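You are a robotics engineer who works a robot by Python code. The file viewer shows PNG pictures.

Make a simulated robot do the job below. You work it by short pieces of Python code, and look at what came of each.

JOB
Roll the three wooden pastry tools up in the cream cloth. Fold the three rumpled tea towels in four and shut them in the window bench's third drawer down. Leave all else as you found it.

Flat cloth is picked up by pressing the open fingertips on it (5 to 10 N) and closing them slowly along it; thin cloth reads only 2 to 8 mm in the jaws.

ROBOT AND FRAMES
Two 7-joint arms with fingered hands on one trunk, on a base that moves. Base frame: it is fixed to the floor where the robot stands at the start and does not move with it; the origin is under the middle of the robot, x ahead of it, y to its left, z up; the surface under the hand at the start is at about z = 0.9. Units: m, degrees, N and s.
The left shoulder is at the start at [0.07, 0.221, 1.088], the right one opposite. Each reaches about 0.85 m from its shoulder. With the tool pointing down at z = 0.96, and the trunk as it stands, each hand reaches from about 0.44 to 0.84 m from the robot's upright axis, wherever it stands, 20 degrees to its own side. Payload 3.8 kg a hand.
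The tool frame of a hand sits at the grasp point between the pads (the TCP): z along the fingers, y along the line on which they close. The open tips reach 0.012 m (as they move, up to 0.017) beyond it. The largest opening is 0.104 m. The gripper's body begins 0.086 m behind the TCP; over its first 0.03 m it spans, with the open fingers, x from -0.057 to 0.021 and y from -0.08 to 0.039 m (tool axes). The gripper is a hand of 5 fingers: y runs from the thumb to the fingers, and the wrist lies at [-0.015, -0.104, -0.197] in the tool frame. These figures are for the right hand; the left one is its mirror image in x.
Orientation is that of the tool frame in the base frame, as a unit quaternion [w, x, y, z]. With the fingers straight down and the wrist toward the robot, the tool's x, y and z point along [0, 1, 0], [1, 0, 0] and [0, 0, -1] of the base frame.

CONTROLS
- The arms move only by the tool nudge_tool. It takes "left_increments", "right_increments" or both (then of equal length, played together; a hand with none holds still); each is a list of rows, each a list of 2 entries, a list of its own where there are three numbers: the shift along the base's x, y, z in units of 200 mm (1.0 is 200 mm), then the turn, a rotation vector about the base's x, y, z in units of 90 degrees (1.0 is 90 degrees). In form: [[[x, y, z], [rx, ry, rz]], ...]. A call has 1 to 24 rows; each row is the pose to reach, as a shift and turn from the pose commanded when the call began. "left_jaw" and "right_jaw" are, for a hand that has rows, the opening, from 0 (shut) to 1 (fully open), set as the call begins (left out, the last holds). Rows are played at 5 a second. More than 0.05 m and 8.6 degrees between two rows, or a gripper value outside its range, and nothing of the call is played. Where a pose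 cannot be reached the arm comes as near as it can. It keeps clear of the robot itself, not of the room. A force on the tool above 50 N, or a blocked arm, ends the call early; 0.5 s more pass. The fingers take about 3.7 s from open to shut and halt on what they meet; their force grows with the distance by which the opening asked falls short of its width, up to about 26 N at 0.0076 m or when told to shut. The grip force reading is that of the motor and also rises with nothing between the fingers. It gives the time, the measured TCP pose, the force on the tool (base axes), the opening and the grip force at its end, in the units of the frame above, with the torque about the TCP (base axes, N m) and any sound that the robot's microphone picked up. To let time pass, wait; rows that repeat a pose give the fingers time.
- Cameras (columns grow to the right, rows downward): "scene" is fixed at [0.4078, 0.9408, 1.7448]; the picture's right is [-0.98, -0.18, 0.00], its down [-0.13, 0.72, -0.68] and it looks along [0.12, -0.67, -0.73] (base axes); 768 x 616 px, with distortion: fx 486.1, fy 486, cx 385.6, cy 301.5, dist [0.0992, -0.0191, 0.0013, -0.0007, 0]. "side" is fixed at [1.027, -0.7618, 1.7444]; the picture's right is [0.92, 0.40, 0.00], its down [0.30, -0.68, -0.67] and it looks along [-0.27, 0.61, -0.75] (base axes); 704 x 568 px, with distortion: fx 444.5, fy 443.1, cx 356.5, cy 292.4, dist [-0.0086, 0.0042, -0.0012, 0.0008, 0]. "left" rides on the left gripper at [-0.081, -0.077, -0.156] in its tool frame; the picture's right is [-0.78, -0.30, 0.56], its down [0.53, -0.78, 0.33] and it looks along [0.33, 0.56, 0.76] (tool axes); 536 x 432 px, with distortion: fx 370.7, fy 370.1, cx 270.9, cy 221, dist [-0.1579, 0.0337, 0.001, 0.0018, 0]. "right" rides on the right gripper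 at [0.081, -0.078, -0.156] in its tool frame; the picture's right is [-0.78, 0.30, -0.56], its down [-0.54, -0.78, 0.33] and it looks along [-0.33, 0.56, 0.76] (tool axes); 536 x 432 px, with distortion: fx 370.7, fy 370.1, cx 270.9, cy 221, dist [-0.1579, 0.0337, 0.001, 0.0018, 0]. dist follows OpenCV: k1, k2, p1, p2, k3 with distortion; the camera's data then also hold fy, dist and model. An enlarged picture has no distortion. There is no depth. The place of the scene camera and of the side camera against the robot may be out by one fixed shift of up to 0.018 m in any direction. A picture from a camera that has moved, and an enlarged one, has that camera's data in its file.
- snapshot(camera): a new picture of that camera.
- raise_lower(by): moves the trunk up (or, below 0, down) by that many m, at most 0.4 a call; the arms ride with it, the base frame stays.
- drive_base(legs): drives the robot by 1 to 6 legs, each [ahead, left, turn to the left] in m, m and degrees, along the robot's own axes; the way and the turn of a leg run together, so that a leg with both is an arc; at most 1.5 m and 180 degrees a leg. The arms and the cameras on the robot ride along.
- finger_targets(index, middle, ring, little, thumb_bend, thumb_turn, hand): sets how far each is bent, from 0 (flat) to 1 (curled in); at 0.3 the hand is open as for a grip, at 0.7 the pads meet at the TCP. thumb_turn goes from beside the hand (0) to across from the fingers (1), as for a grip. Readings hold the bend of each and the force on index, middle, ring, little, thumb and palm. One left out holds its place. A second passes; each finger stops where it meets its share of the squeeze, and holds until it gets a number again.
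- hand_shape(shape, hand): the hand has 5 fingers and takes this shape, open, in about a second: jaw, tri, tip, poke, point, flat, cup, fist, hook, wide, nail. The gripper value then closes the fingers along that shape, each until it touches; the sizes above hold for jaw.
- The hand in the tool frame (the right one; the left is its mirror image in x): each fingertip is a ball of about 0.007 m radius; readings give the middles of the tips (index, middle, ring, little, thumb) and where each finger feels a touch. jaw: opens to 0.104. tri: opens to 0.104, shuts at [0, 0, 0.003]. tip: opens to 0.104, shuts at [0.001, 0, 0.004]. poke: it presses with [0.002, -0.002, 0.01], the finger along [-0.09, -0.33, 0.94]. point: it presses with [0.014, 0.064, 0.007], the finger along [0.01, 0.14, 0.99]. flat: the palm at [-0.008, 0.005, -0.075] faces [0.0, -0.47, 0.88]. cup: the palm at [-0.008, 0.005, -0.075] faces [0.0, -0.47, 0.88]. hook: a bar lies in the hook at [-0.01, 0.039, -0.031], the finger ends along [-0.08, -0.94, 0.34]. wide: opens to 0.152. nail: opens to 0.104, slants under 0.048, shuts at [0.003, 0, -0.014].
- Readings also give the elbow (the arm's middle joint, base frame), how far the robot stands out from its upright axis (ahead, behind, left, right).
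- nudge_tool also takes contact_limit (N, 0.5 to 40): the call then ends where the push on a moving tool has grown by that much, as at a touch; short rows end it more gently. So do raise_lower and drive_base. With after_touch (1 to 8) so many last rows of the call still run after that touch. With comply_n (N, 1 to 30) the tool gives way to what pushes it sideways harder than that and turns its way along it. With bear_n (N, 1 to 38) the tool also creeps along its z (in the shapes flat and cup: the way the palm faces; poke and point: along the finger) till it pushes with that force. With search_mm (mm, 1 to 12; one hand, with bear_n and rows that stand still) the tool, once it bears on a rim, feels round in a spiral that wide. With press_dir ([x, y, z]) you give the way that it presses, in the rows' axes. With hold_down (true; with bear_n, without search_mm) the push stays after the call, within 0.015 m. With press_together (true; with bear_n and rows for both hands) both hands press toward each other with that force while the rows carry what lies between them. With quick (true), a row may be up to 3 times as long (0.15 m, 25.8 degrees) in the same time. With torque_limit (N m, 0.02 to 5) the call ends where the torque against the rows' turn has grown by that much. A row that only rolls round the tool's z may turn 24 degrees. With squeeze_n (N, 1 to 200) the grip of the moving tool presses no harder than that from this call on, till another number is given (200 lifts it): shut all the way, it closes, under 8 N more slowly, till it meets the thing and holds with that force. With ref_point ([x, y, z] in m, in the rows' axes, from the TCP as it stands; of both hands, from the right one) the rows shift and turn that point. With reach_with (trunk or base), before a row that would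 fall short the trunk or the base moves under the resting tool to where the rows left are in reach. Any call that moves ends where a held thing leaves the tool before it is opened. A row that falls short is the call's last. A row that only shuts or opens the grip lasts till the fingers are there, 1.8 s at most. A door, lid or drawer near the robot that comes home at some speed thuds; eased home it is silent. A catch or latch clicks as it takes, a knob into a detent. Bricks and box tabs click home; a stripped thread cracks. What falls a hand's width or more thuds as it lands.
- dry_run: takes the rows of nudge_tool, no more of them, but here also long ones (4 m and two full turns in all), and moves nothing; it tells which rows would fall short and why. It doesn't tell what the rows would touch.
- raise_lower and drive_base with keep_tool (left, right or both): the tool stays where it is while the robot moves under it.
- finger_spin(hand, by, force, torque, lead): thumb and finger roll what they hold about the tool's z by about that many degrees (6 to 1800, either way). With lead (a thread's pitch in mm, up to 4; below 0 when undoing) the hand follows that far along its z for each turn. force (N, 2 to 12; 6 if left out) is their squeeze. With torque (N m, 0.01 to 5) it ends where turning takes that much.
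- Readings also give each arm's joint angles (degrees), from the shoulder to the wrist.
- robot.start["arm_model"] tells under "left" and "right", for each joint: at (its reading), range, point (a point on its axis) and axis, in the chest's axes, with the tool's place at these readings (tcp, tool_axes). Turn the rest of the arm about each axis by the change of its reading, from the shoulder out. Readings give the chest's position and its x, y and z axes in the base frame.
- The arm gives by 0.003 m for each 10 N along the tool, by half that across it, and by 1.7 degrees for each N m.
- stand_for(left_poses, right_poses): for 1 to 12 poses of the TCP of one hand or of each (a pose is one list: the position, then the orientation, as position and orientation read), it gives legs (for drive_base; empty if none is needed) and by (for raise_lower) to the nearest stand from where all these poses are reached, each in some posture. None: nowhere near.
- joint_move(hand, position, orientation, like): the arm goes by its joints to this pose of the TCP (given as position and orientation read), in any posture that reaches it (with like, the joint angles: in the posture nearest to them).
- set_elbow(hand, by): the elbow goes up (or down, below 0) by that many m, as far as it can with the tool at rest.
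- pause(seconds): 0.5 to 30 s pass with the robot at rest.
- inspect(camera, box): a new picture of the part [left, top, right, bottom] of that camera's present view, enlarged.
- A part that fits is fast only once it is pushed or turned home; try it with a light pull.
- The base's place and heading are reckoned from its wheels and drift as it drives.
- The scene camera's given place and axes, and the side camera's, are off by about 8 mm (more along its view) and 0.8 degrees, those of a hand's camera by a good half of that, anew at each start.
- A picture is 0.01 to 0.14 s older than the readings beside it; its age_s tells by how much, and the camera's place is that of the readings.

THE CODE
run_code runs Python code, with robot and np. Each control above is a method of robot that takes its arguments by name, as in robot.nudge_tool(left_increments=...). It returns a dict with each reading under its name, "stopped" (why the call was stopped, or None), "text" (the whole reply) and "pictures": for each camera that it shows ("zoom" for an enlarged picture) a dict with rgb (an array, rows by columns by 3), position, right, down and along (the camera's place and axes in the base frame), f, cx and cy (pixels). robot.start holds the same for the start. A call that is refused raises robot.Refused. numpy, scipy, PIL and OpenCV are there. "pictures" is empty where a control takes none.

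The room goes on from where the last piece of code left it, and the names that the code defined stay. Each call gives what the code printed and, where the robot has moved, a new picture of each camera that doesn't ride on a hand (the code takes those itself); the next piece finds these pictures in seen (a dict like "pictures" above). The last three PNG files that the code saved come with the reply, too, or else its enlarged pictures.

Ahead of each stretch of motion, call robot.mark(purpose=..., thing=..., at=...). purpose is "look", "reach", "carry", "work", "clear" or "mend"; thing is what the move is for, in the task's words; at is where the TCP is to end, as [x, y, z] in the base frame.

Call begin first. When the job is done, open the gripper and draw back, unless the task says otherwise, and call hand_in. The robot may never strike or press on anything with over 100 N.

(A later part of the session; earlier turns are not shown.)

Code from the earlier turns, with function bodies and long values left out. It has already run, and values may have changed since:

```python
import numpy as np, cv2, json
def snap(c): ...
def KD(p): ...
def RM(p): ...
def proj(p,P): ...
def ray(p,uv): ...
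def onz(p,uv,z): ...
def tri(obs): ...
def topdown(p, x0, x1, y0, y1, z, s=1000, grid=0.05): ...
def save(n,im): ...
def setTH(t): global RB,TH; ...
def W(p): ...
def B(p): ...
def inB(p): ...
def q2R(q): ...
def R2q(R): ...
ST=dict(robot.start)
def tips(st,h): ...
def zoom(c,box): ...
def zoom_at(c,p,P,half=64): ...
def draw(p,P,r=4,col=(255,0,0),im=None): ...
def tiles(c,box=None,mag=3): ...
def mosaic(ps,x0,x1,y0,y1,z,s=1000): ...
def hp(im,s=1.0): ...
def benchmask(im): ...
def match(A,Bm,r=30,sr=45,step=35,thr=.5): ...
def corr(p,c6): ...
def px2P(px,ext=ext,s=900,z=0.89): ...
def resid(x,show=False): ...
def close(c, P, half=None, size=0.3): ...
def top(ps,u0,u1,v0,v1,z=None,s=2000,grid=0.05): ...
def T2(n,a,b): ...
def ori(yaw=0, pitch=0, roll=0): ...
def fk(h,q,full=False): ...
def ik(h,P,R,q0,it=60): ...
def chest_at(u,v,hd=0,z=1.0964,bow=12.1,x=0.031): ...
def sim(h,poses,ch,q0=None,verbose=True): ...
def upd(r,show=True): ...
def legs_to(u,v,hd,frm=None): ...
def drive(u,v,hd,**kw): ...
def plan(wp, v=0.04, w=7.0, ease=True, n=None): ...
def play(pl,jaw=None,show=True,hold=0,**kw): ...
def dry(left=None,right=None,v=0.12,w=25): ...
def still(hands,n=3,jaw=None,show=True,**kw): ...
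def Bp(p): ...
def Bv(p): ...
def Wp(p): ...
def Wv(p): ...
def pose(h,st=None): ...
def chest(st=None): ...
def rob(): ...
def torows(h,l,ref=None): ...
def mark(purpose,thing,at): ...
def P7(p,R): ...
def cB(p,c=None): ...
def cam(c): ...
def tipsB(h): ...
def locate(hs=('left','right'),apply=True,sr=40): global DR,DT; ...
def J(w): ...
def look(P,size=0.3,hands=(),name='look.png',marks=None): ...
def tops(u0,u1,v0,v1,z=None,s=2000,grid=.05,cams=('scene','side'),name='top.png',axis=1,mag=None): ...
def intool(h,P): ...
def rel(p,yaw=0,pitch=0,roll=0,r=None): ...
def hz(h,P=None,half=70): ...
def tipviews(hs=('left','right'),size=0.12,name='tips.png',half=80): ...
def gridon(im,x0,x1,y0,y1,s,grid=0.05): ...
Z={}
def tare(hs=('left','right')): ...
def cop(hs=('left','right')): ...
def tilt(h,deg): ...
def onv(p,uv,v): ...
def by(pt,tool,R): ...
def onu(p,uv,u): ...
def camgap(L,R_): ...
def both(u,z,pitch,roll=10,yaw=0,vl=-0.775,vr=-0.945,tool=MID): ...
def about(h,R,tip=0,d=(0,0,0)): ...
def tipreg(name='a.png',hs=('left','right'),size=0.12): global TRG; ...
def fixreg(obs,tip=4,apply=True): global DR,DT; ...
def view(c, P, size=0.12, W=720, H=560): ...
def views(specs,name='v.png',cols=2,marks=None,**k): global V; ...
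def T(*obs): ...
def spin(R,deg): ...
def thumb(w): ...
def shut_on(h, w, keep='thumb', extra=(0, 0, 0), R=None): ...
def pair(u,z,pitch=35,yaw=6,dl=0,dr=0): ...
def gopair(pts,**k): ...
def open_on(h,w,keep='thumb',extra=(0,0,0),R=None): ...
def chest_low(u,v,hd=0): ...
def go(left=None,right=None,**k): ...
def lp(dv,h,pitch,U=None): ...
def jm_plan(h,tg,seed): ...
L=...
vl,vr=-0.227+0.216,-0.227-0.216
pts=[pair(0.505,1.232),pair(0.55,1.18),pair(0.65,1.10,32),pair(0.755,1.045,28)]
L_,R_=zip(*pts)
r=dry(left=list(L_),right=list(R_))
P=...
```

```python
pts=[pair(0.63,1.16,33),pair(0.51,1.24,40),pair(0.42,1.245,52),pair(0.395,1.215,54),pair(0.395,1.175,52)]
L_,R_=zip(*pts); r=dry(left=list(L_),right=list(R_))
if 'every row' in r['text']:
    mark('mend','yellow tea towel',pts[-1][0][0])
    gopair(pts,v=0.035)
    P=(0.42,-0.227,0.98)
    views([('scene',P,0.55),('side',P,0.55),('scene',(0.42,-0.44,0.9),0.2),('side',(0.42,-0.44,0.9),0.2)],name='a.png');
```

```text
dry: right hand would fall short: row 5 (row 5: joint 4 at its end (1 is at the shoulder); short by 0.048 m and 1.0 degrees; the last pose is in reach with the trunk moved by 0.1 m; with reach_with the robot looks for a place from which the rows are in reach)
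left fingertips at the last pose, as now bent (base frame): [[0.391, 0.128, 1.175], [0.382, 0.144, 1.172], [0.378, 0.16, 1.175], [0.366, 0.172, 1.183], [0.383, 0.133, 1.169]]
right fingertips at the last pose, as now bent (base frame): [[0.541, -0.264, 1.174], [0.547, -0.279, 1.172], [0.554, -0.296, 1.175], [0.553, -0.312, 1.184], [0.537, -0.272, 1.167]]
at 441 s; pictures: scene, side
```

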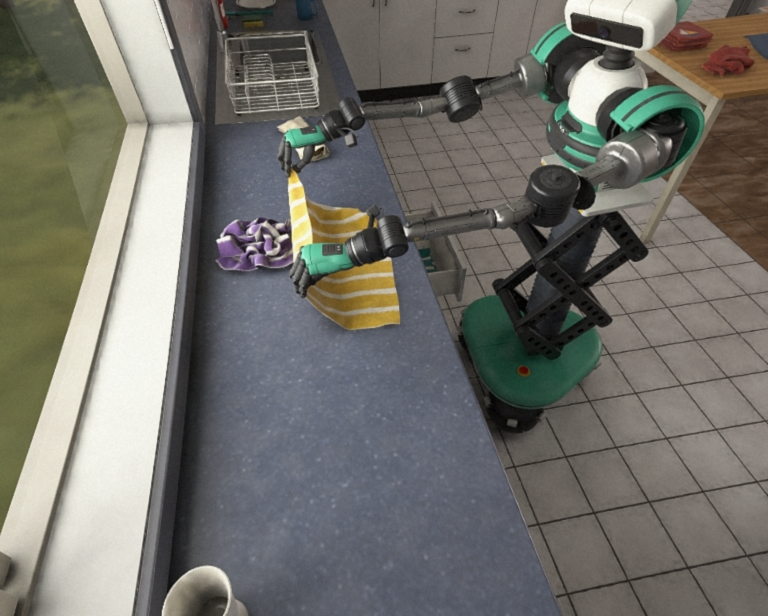

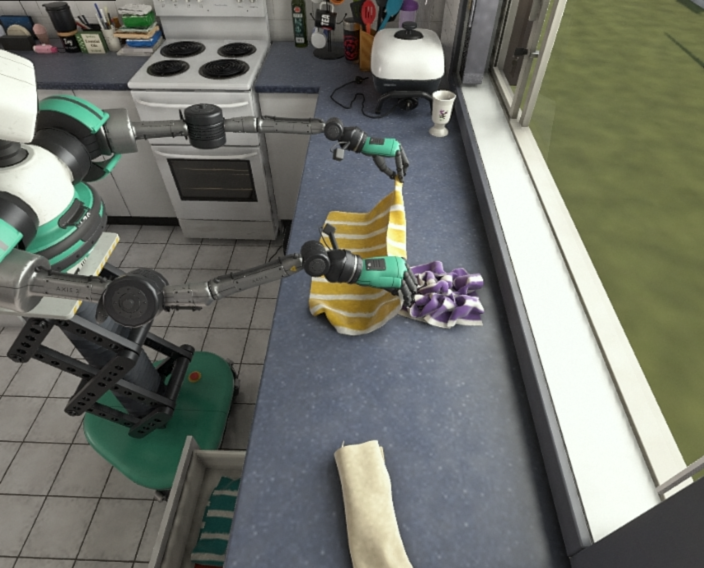

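```python
pts=[pair(0.64,1.16,32),pair(0.54,1.24,36),pair(0.465,1.255,40)]
L_,R_=zip(*pts); r=dry(left=list(L_),right=list(R_))
if 'every row' in r['text']:
    mark('mend','yellow tea towel',pts[-1][0][0])
    gopair(pts,v=0.035)
    P=(0.47,-0.227,1.0)
    views([('scene',P,0.55),('side',P,0.55),('scene',(0.47,-0.44,0.96),0.2),('side',(0.47,-0.44,0.96),0.2)],name='a.png');
```

```text
dry: every row is in reach
left fingertips at the last pose, as now bent (base frame): [[0.457, 0.154, 1.254], [0.447, 0.169, 1.252], [0.443, 0.185, 1.254], [0.433, 0.198, 1.265], [0.448, 0.159, 1.25]]
right fingertips at the last pose, as now bent (base frame): [[0.606, -0.238, 1.253], [0.612, -0.254, 1.252], [0.619, -0.271, 1.255], [0.62, -0.286, 1.266], [0.601, -0.248, 1.248]]
t 443.9 stopped: None | rob [-0.062 -0.347 -0.06 ] chest [-0.067 -0.344  1.216]
  left [ 0.4651 -0.0109  1.2547] ypr [-6.2 40.  -0.1] F [ 0.2 -0.8 -0.3] w 0.0 g 19.9 [0.0, 0.1, 0.0, 0.0, 0.0, 0.0] [114, 93, -86, 124, 62, -43, 40]
  right [ 0.4648 -0.4433  1.2548] ypr [ 6.  39.8 -0.1] F [2.  1.6 0.3] w 0.0 g 20.1 [0.0, 0.0, 0.0, 0.1, 0.1, 0.0] [60, 25, -29, 128, 14, -93, 36]
at 445 s; pictures: scene, side, a.png
```

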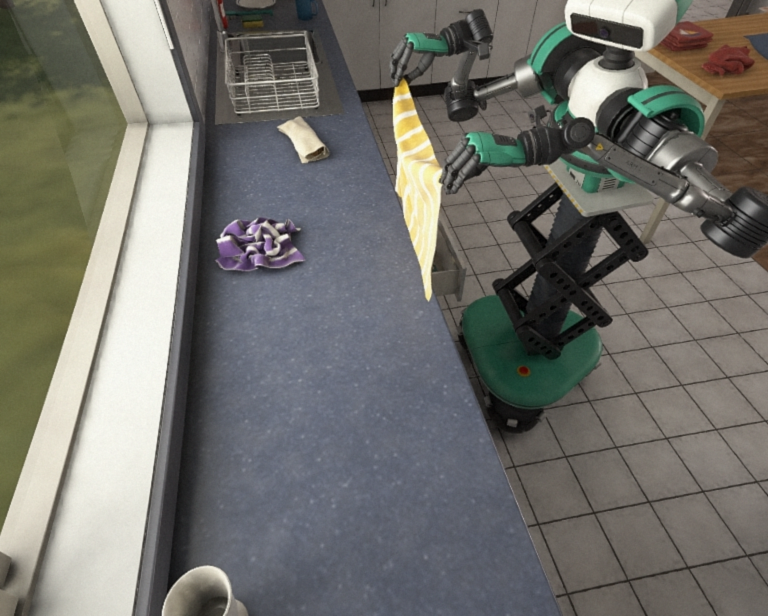

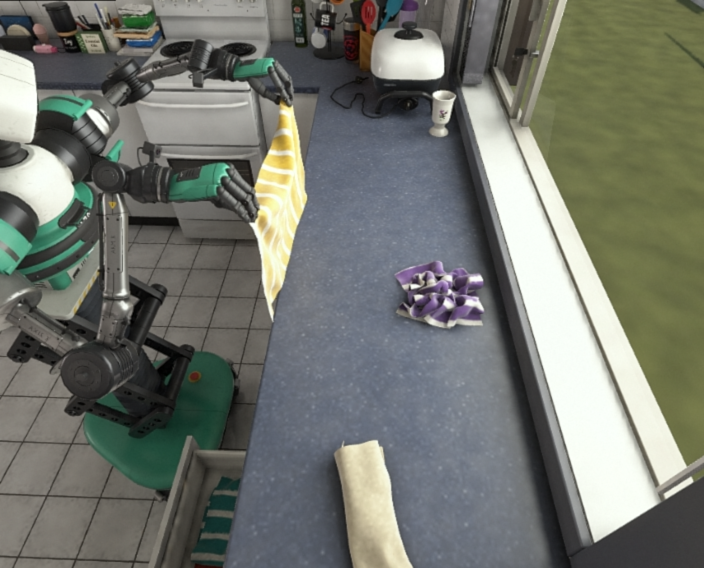

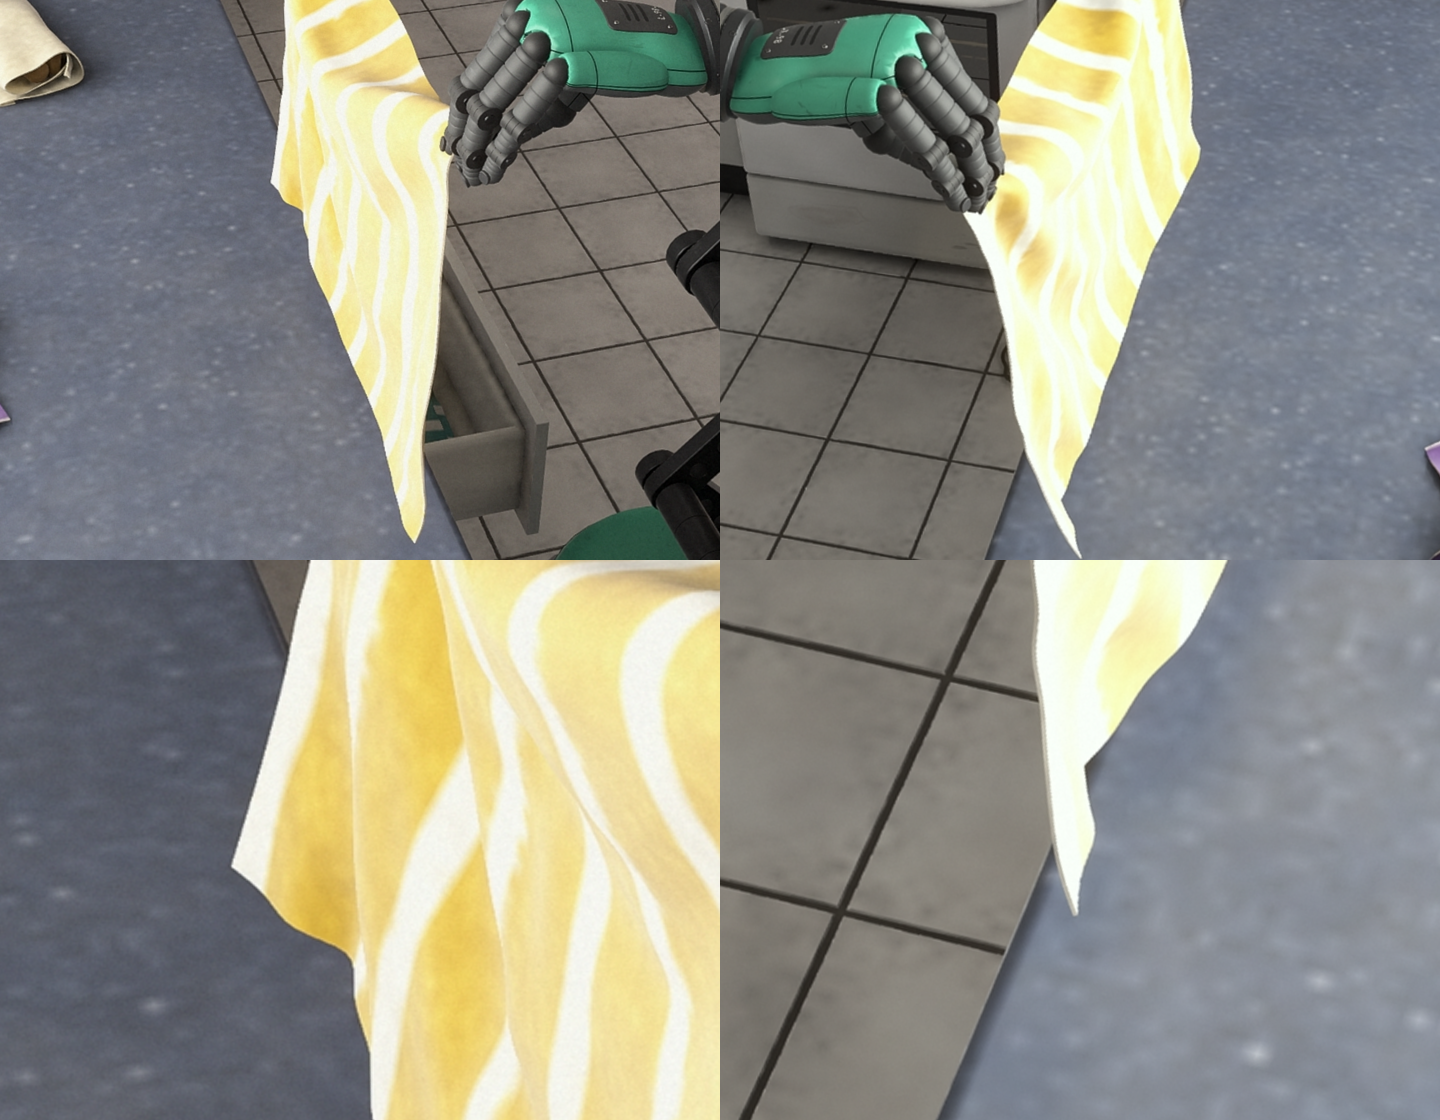

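```python
T((2,232,866),(3,1076,914)); T((0,415,541),(1,1199,150));
```

```text
[ 0.4888 -0.4587  0.9473] [0.0145 0.0145]
[0.5107 0.0142 0.9656] [0.0117 0.0117]
at 445 s; pictures: none, as the robot has not moved
```

```python
views([('scene',(0.47,0.0,0.95),0.2),('side',(0.47,0.0,0.95),0.2),('scene',(0.47,-0.45,0.95),0.2),('side',(0.47,-0.45,0.95),0.2)],name='a.png');
```

```text
at 447 s; pictures: a.png
```

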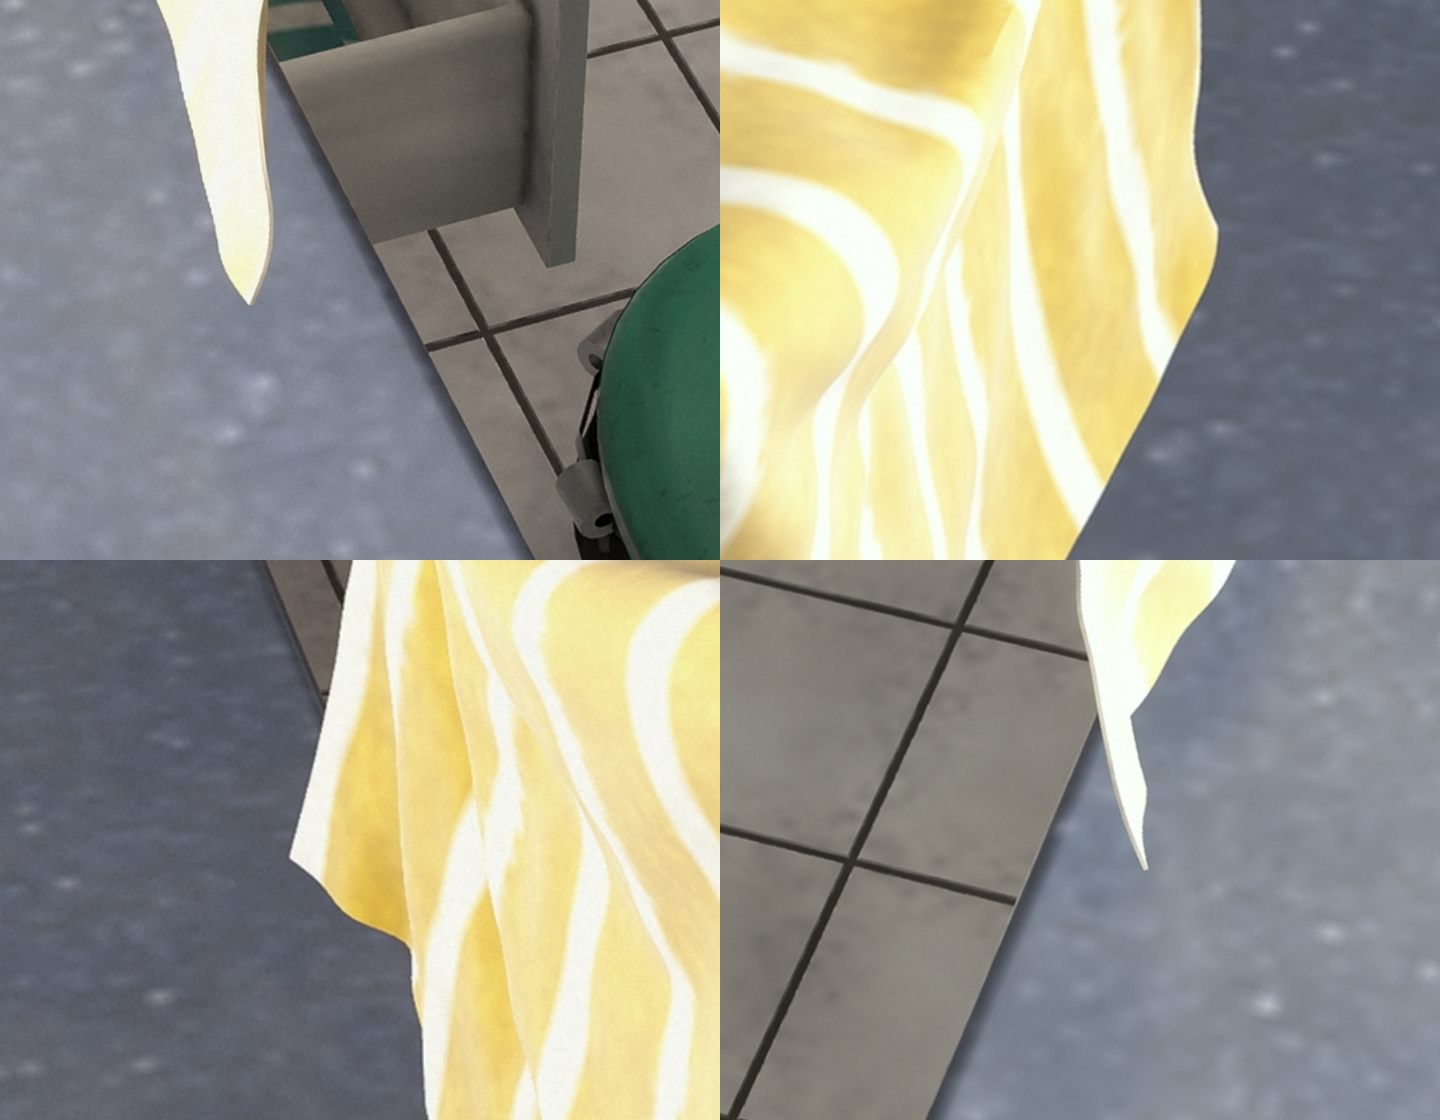

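```python
T((2,290,857),(3,1146,869)); T((0,250,305),(1,1217,230));
```

```text
[ 0.4897 -0.4513  0.9463] [0. 0.]
[0.5062 0.0113 0.9641] [0.0003 0.0003]
at 447 s; pictures: none, as the robot has not moved
```

```python
pts=[pair(0.47,1.222,38),pair(0.50,1.196,36),pair(0.60,1.175,34),pair(0.69,1.125,31),pair(0.762,1.05,28)]
L_,R_=zip(*pts); r=dry(left=list(L_),right=list(R_))
if 'every row' in r['text']:
    mark('work','yellow tea towel',pts[-1][0][0])
    gopair(pts,v=0.028)
    tops(0.44,0.86,-0.56,0.10,s=1300,name='b.png');
    P=(0.62,-0.227,0.95)
    views([('scene',P,0.55),('side',P,0.55)],name='a.png');
```

```text
dry: every row is in reach
left fingertips at the last pose, as now bent (base frame): [[0.733, 0.261, 1.048], [0.723, 0.276, 1.047], [0.72, 0.292, 1.05], [0.712, 0.306, 1.061], [0.723, 0.265, 1.045]]
right fingertips at the last pose, as now bent (base frame): [[0.882, -0.131, 1.048], [0.888, -0.147, 1.047], [0.896, -0.163, 1.05], [0.899, -0.177, 1.062], [0.877, -0.141, 1.044]]
t 452.7 stopped: None | rob [-0.062 -0.347 -0.06 ] chest [-0.067 -0.344  1.217]
  left [ 0.7602 -0.0109  1.0505] ypr [-5.8 28.1  0. ] F [ 0.1 -0.7 -0.1] w 0.0 g 20.2 [0.0, 0.1, 0.1, 0.0, 0.0, 0.0] [87, 17, -38, 9, 72, -29, -36]
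  right [ 0.7622 -0.4433  1.0502] ypr [ 6.  28.3 -0.2] F [1.1 0.9 0. ] w 0.0 g 19.8 [0.0, 0.0, 0.0, 0.0, 0.0, 0.0] [78, 0, -35, 29, 18, -34, 18]
at 453 s; pictures: scene, side, b.png, a.png
```

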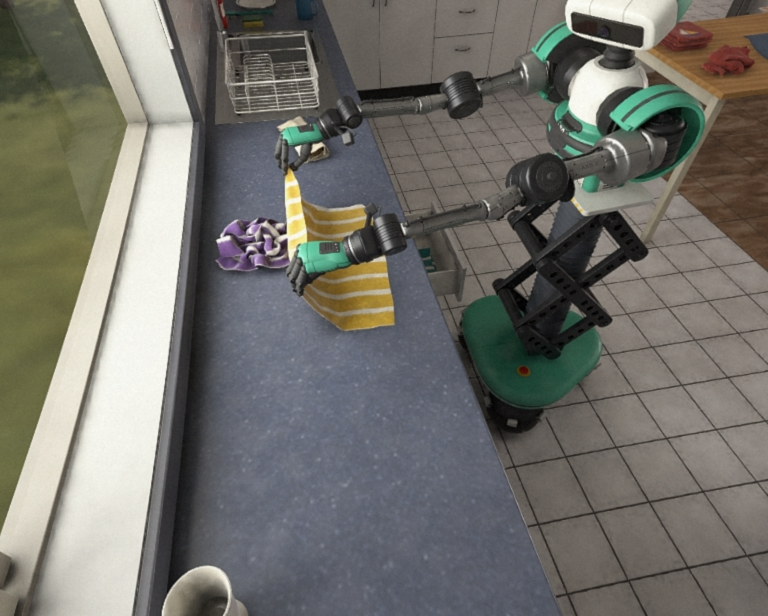

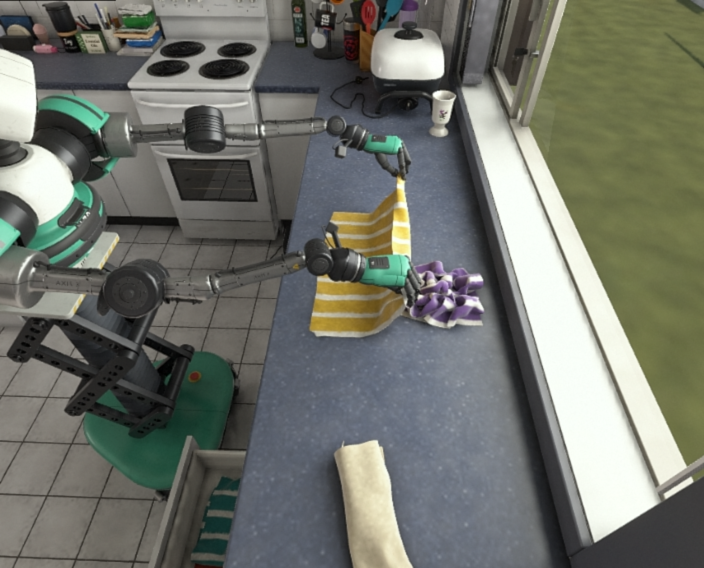

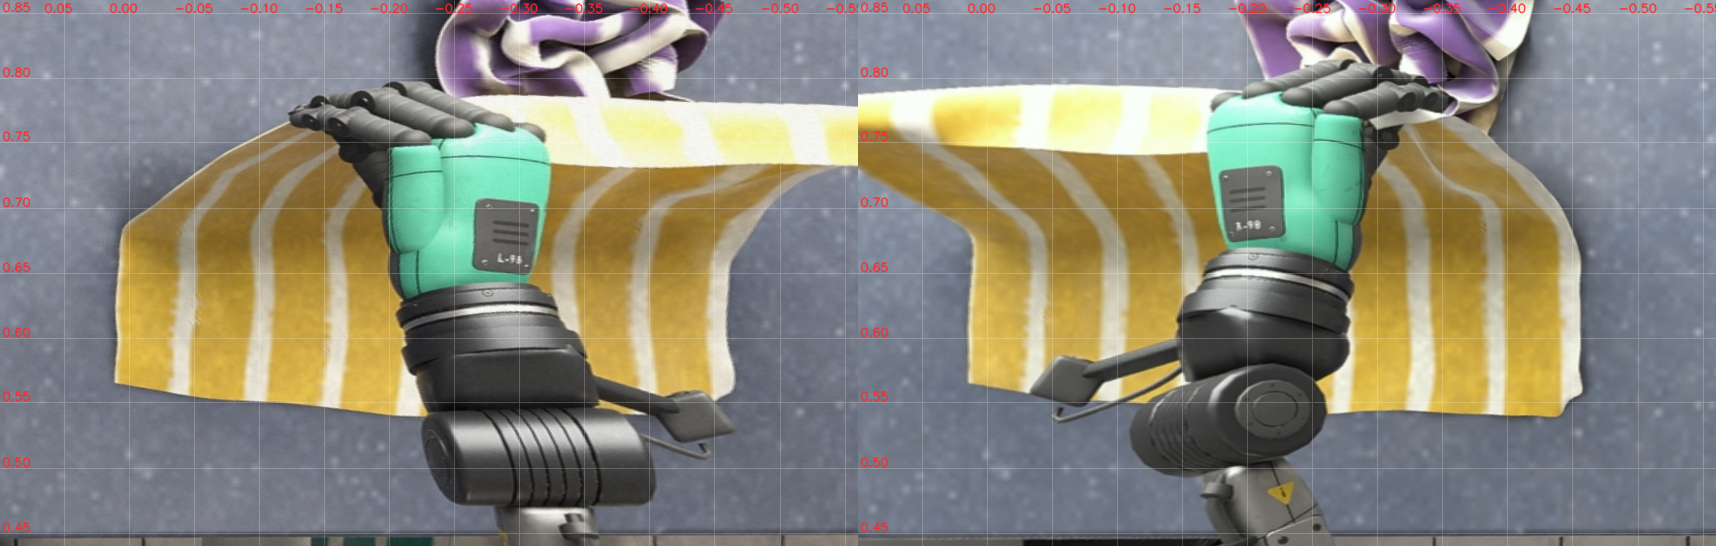

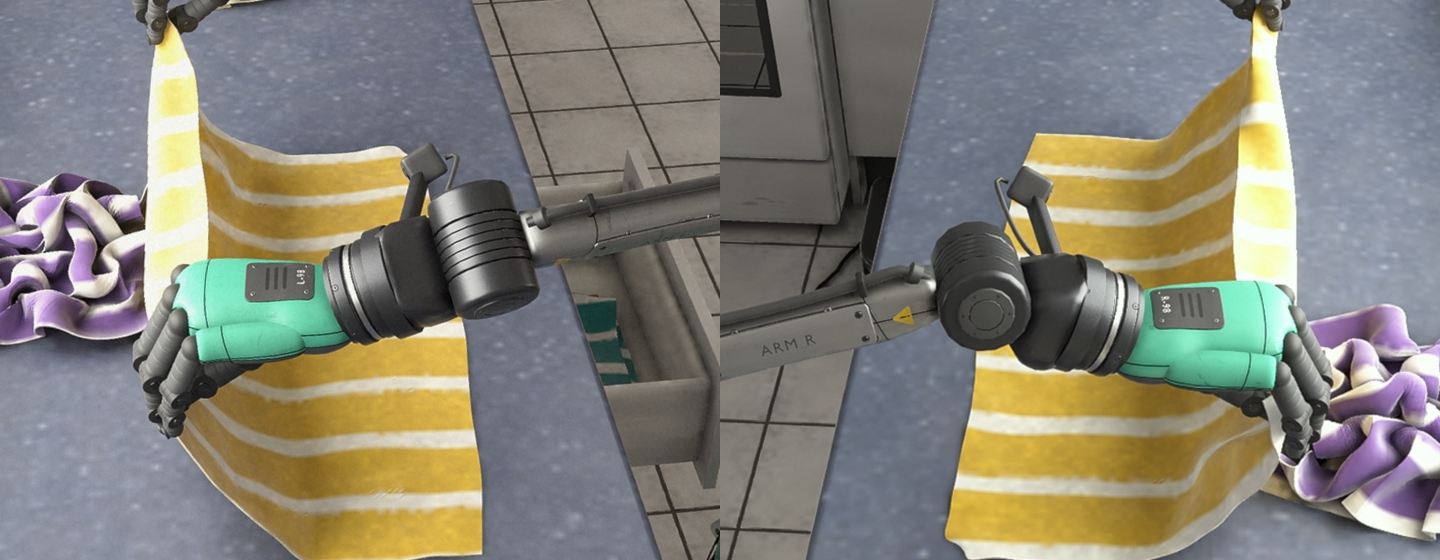

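```python
vl,vr=-0.009,-0.442
pts=[pair(0.695,1.06,34,dl=0.008),pair(0.615,1.028,40,dl=0.014),pair(0.568,0.978,45,dl=0.018),pair(0.558,0.957,46,dl=0.018)]
L_,R_=zip(*pts); r=dry(left=list(L_),right=list(R_))
if 'every row' in r['text']:
    mark('work','yellow tea towel',pts[-1][0][0])
    gopair(pts,v=0.025)
    P=(0.60,-0.227,0.93)
    views([('scene',P,0.42),('side',P,0.5),('left',pose('left')[0]+[0,-0.05,-0.02],0.22),('right',pose('right')[0]+[0,0.05,-0.02],0.22)],name='a.png');
```

```text
dry: every row is in reach
left fingertips at the last pose, as now bent (base frame): [[0.561, 0.196, 0.956], [0.552, 0.211, 0.954], [0.547, 0.228, 0.956], [0.537, 0.24, 0.966], [0.552, 0.201, 0.951]]
right fingertips at the last pose, as now bent (base frame): [[0.692, -0.203, 0.956], [0.699, -0.219, 0.954], [0.706, -0.236, 0.957], [0.706, -0.251, 0.967], [0.688, -0.212, 0.949]]
t 456.3 stopped: None | rob [-0.062 -0.347 -0.06 ] chest [-0.067 -0.344  1.216]
  left [ 0.5777 -0.0084  0.956 ] ypr [-6.2 45.9 -0.3] F [ 0.1 -0.7  0.1] w 0.0 g 19.8 [0.0, 0.0, 0.1, 0.0, 0.0, 0.1] [15, 46, -13, 95, 17, -13, 31]
  right [ 0.5577 -0.4421  0.9574] ypr [ 5.9 45.8 -0.1] F [2.2 1.4 0.8] w 0.0 g 19.7 [0.0, 0.0, 0.0, 0.0, 0.0, 0.0] [22, 22, -32, 104, -26, -38, 52]
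at 456 s; pictures: scene, side, a.png
```

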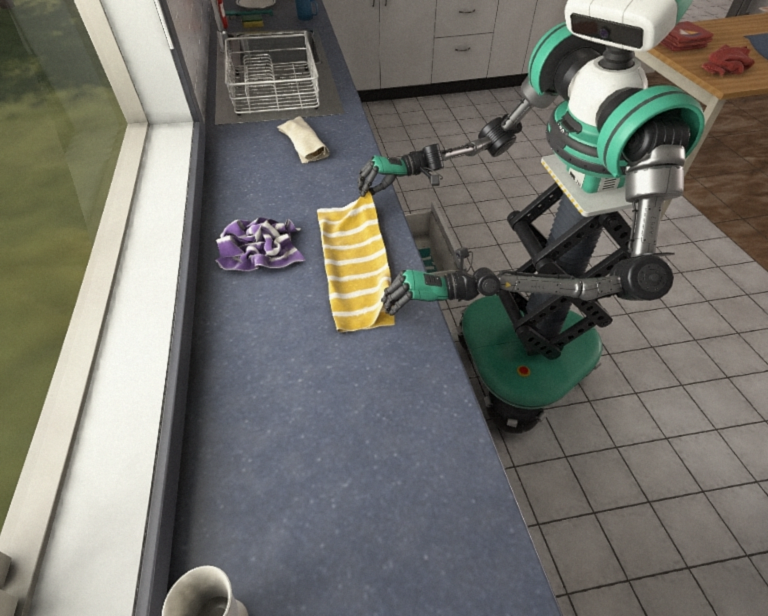

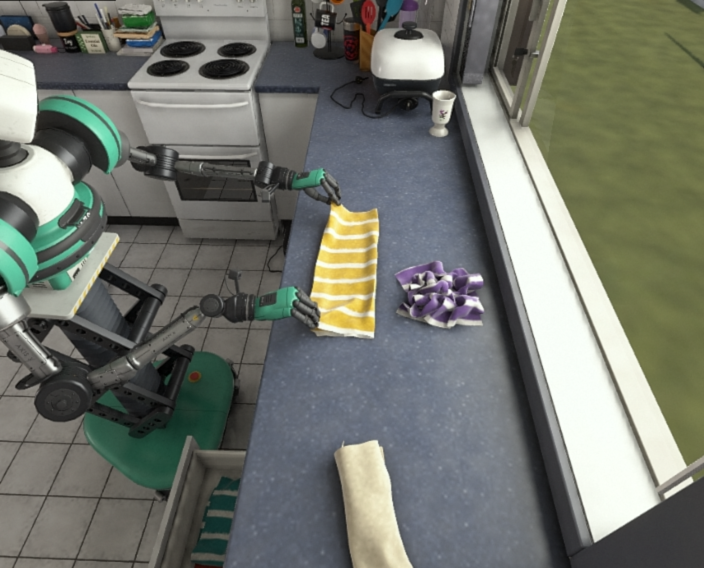

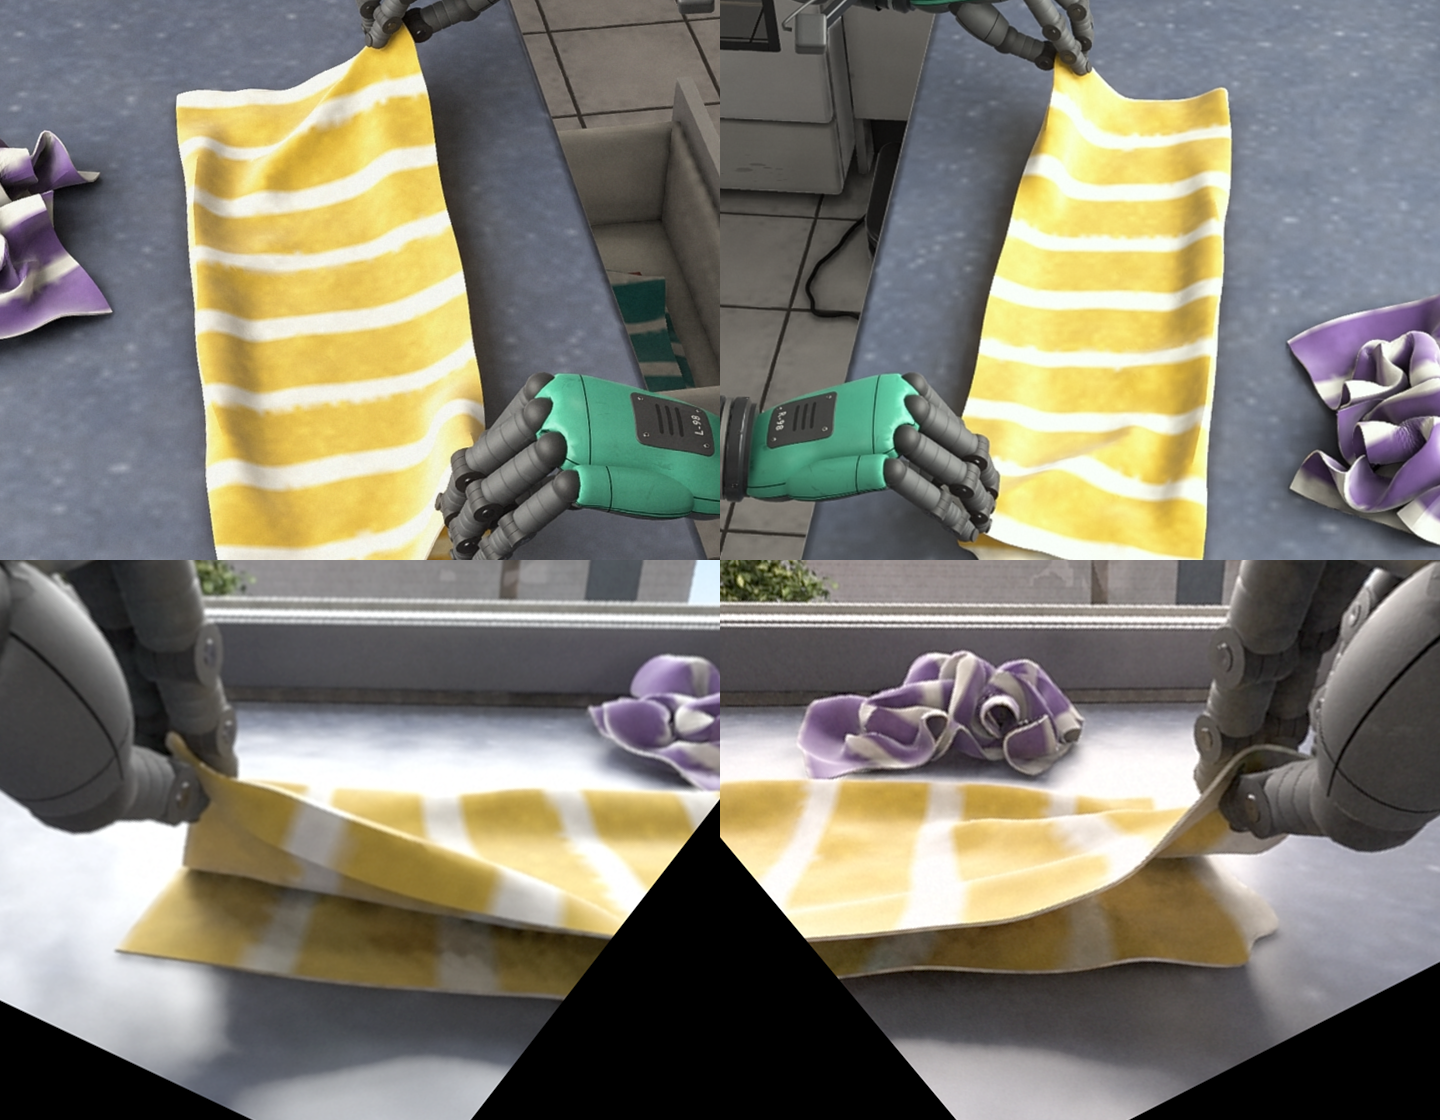

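```python
gopair([pair(0.555,0.924,45,dl=0.019)],v=0.012)
l=open_on('left',0.022); r=open_on('right',0.022)
mark('clear','yellow tea towel',l[0]+[-0.03,0.05,0.03])
go(left=[l],right=[r],jaw={'left':J(0.022),'right':J(0.022)},n=4,ease=False,hold=1)
a,Ra=pose('left'); b,Rb=pose('right')
go(left=[(a+[-0.008,0.018,0.001],Ra),(a+[-0.022,0.04,0.004],Ra),(a+[-0.035,0.055,0.03],Ra)],right=[(b+[-0.008,-0.02,0.001],Rb),(b+[-0.024,-0.044,0.004],Rb),(b+[-0.04,-0.06,0.03],Rb)],v=0.014)
tops(0.46,0.80,-0.54,0.08,s=1380,name='b.png');
views([('scene',(0.60,-0.02,0.91),0.22),('side',(0.59,-0.44,0.91),0.22),('left',(0.58,-0.04,0.91),0.22),('right',(0.56,-0.42,0.91),0.22)],name='a.png');
```

```text
t 458.0 stopped: None | rob [-0.062 -0.347 -0.06 ] chest [-0.067 -0.344  1.216]
  left [ 0.5737 -0.0089  0.9242] ypr [-6.2 44.9  0.2] F [-0.2 -0.7  0.1] w 0.0 g 20.0 [0.1, 0.1, 0.0, 0.1, 0.0, 0.1] [14, 44, -14, 92, 15, -11, 30]
  right [ 0.555  -0.442   0.9237] ypr [ 5.9 45.2 -0. ] F [2.  1.4 0.8] w 0.0 g 20.0 [0.0, 0.1, 0.0, 0.0, 0.0, 0.1] [19, 20, -32, 100, -31, -34, 55]
t 459.4 stopped: None | rob [-0.062 -0.347 -0.06 ] chest [-0.067 -0.344  1.216]
  left [ 0.5823 -0.0097  0.9325] ypr [-6.2 45.   0.2] F [ 0.1 -0.7 -0.1] w 0.0241 g 0.1 [0.0, 0.0, 0.0, 0.0, 0.0, 0.0] [16, 44, -15, 91, 16, -11, 30]
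  right [ 0.5634 -0.4412  0.9324] ypr [ 5.9 45.2 -0. ] F [1.8 1.3 0.4] w 0.0215 g 0.2 [0.1, 0.0, 0.0, 0.0, 0.0, 0.0] [22, 21, -33, 100, -30, -35, 55]
t 461.6 stopped: None | rob [-0.062 -0.347 -0.06 ] chest [-0.067 -0.344  1.216]
  left [0.5476 0.0452 0.9624] ypr [-6.2 45.1  0.1] F [ 0.3 -0.6 -0.1] w 0.0241 g 0.0 [0.0, 0.0, 0.0, 0.1, 0.0, 0.1] [7, 57, -9, 97, 23, -8, 34]
  right [ 0.5233 -0.5012  0.9625] ypr [ 5.9 45.2 -0. ] F [2.4 1.3 0.7] w 0.0215 g 0.0 [0.1, 0.0, 0.0, 0.1, 0.0, 0.0] [14, 34, -28, 114, -20, -37, 54]
at 462 s; pictures: scene, side, b.png, a.png
```

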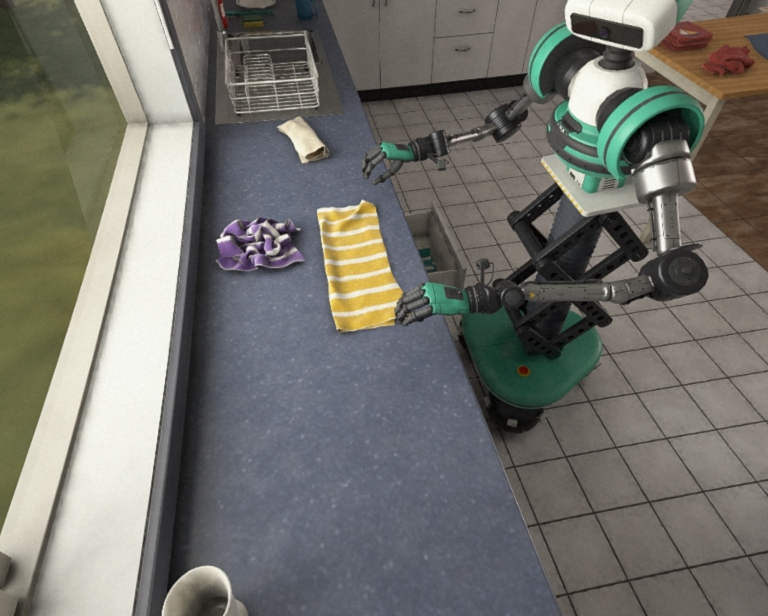

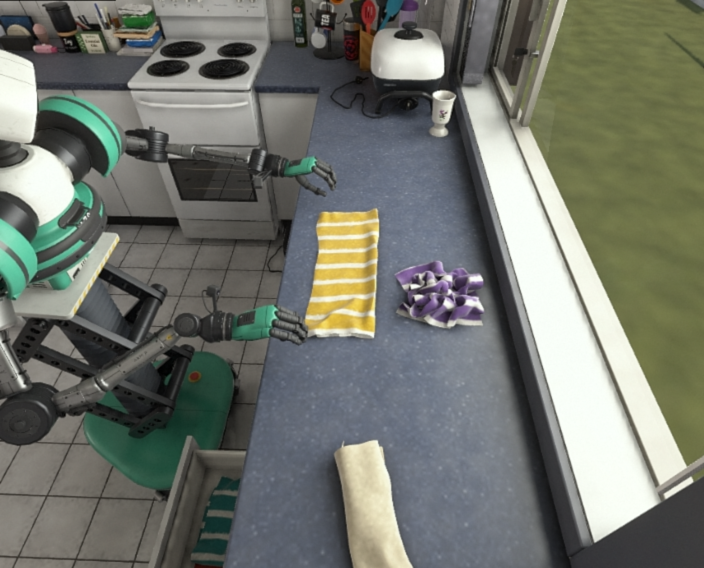

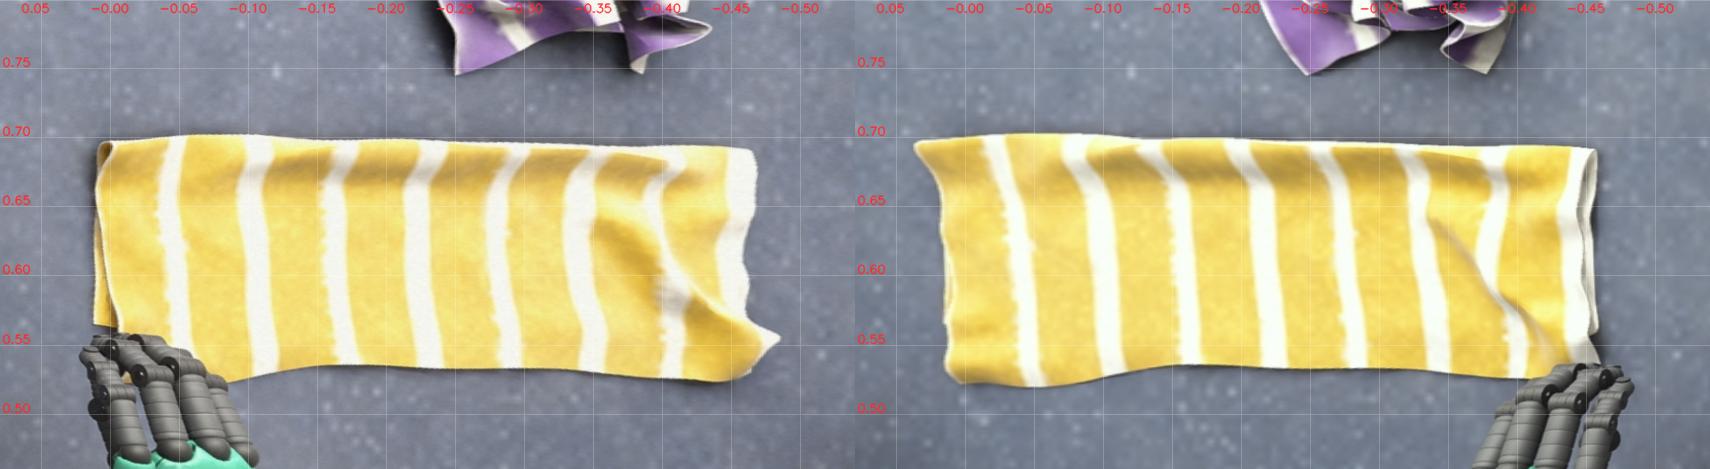

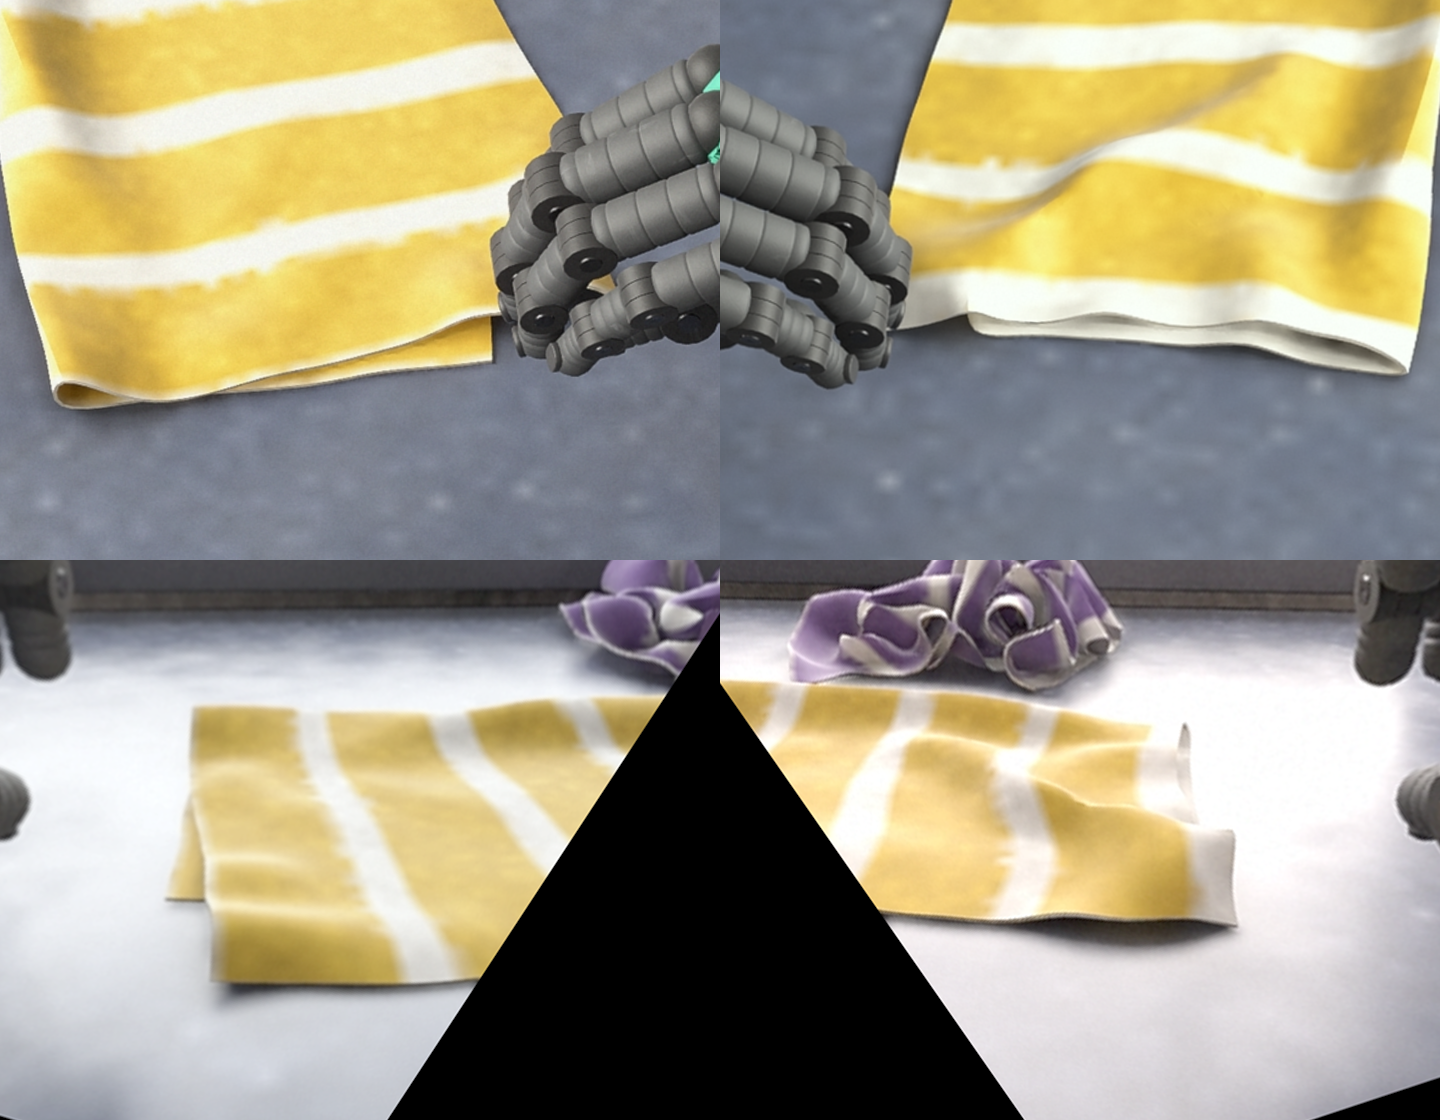

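```python
print(chest())
C=np.array([0.610,-0.228])
path=[([0.56,0.0,0.995],ori(-10,20)),([0.585,-0.08,1.0],ori(-25,2)),([0.60,-0.17,0.985],ori(-60,1)),([C[0],C[1],0.95],ori(-90,1.2)),([C[0],C[1],0.915],ori(-90,1.2))]
r=dry(left=path)
```

```text
(array([-0.06720127, -0.34369461,  1.2156    ]), array([[ 9.96993583e-01,  3.94419936e-03,  7.69218299e-02],
       [-3.95929406e-03,  1.00000187e+00, -1.79134698e-04],
       [-7.69000000e-02, -1.00000000e-04,  9.97000000e-01]]))
dry: left hand would fall short: row 5 (row 5: the arm is stretched; short by 0.055 m and 13.0 degrees; the last pose is in reach with the trunk moved by -0.1 m; with reach_with the robot looks for a place from which the rows are in reach)
left fingertips at the last pose, as now bent (base frame): [[0.665, -0.012, 0.912], [0.681, -0.006, 0.912], [0.696, -0.001, 0.915], [0.712, 0.004, 0.928], [0.657, 0.025, 0.912]]
at 462 s; pictures: scene, side
```

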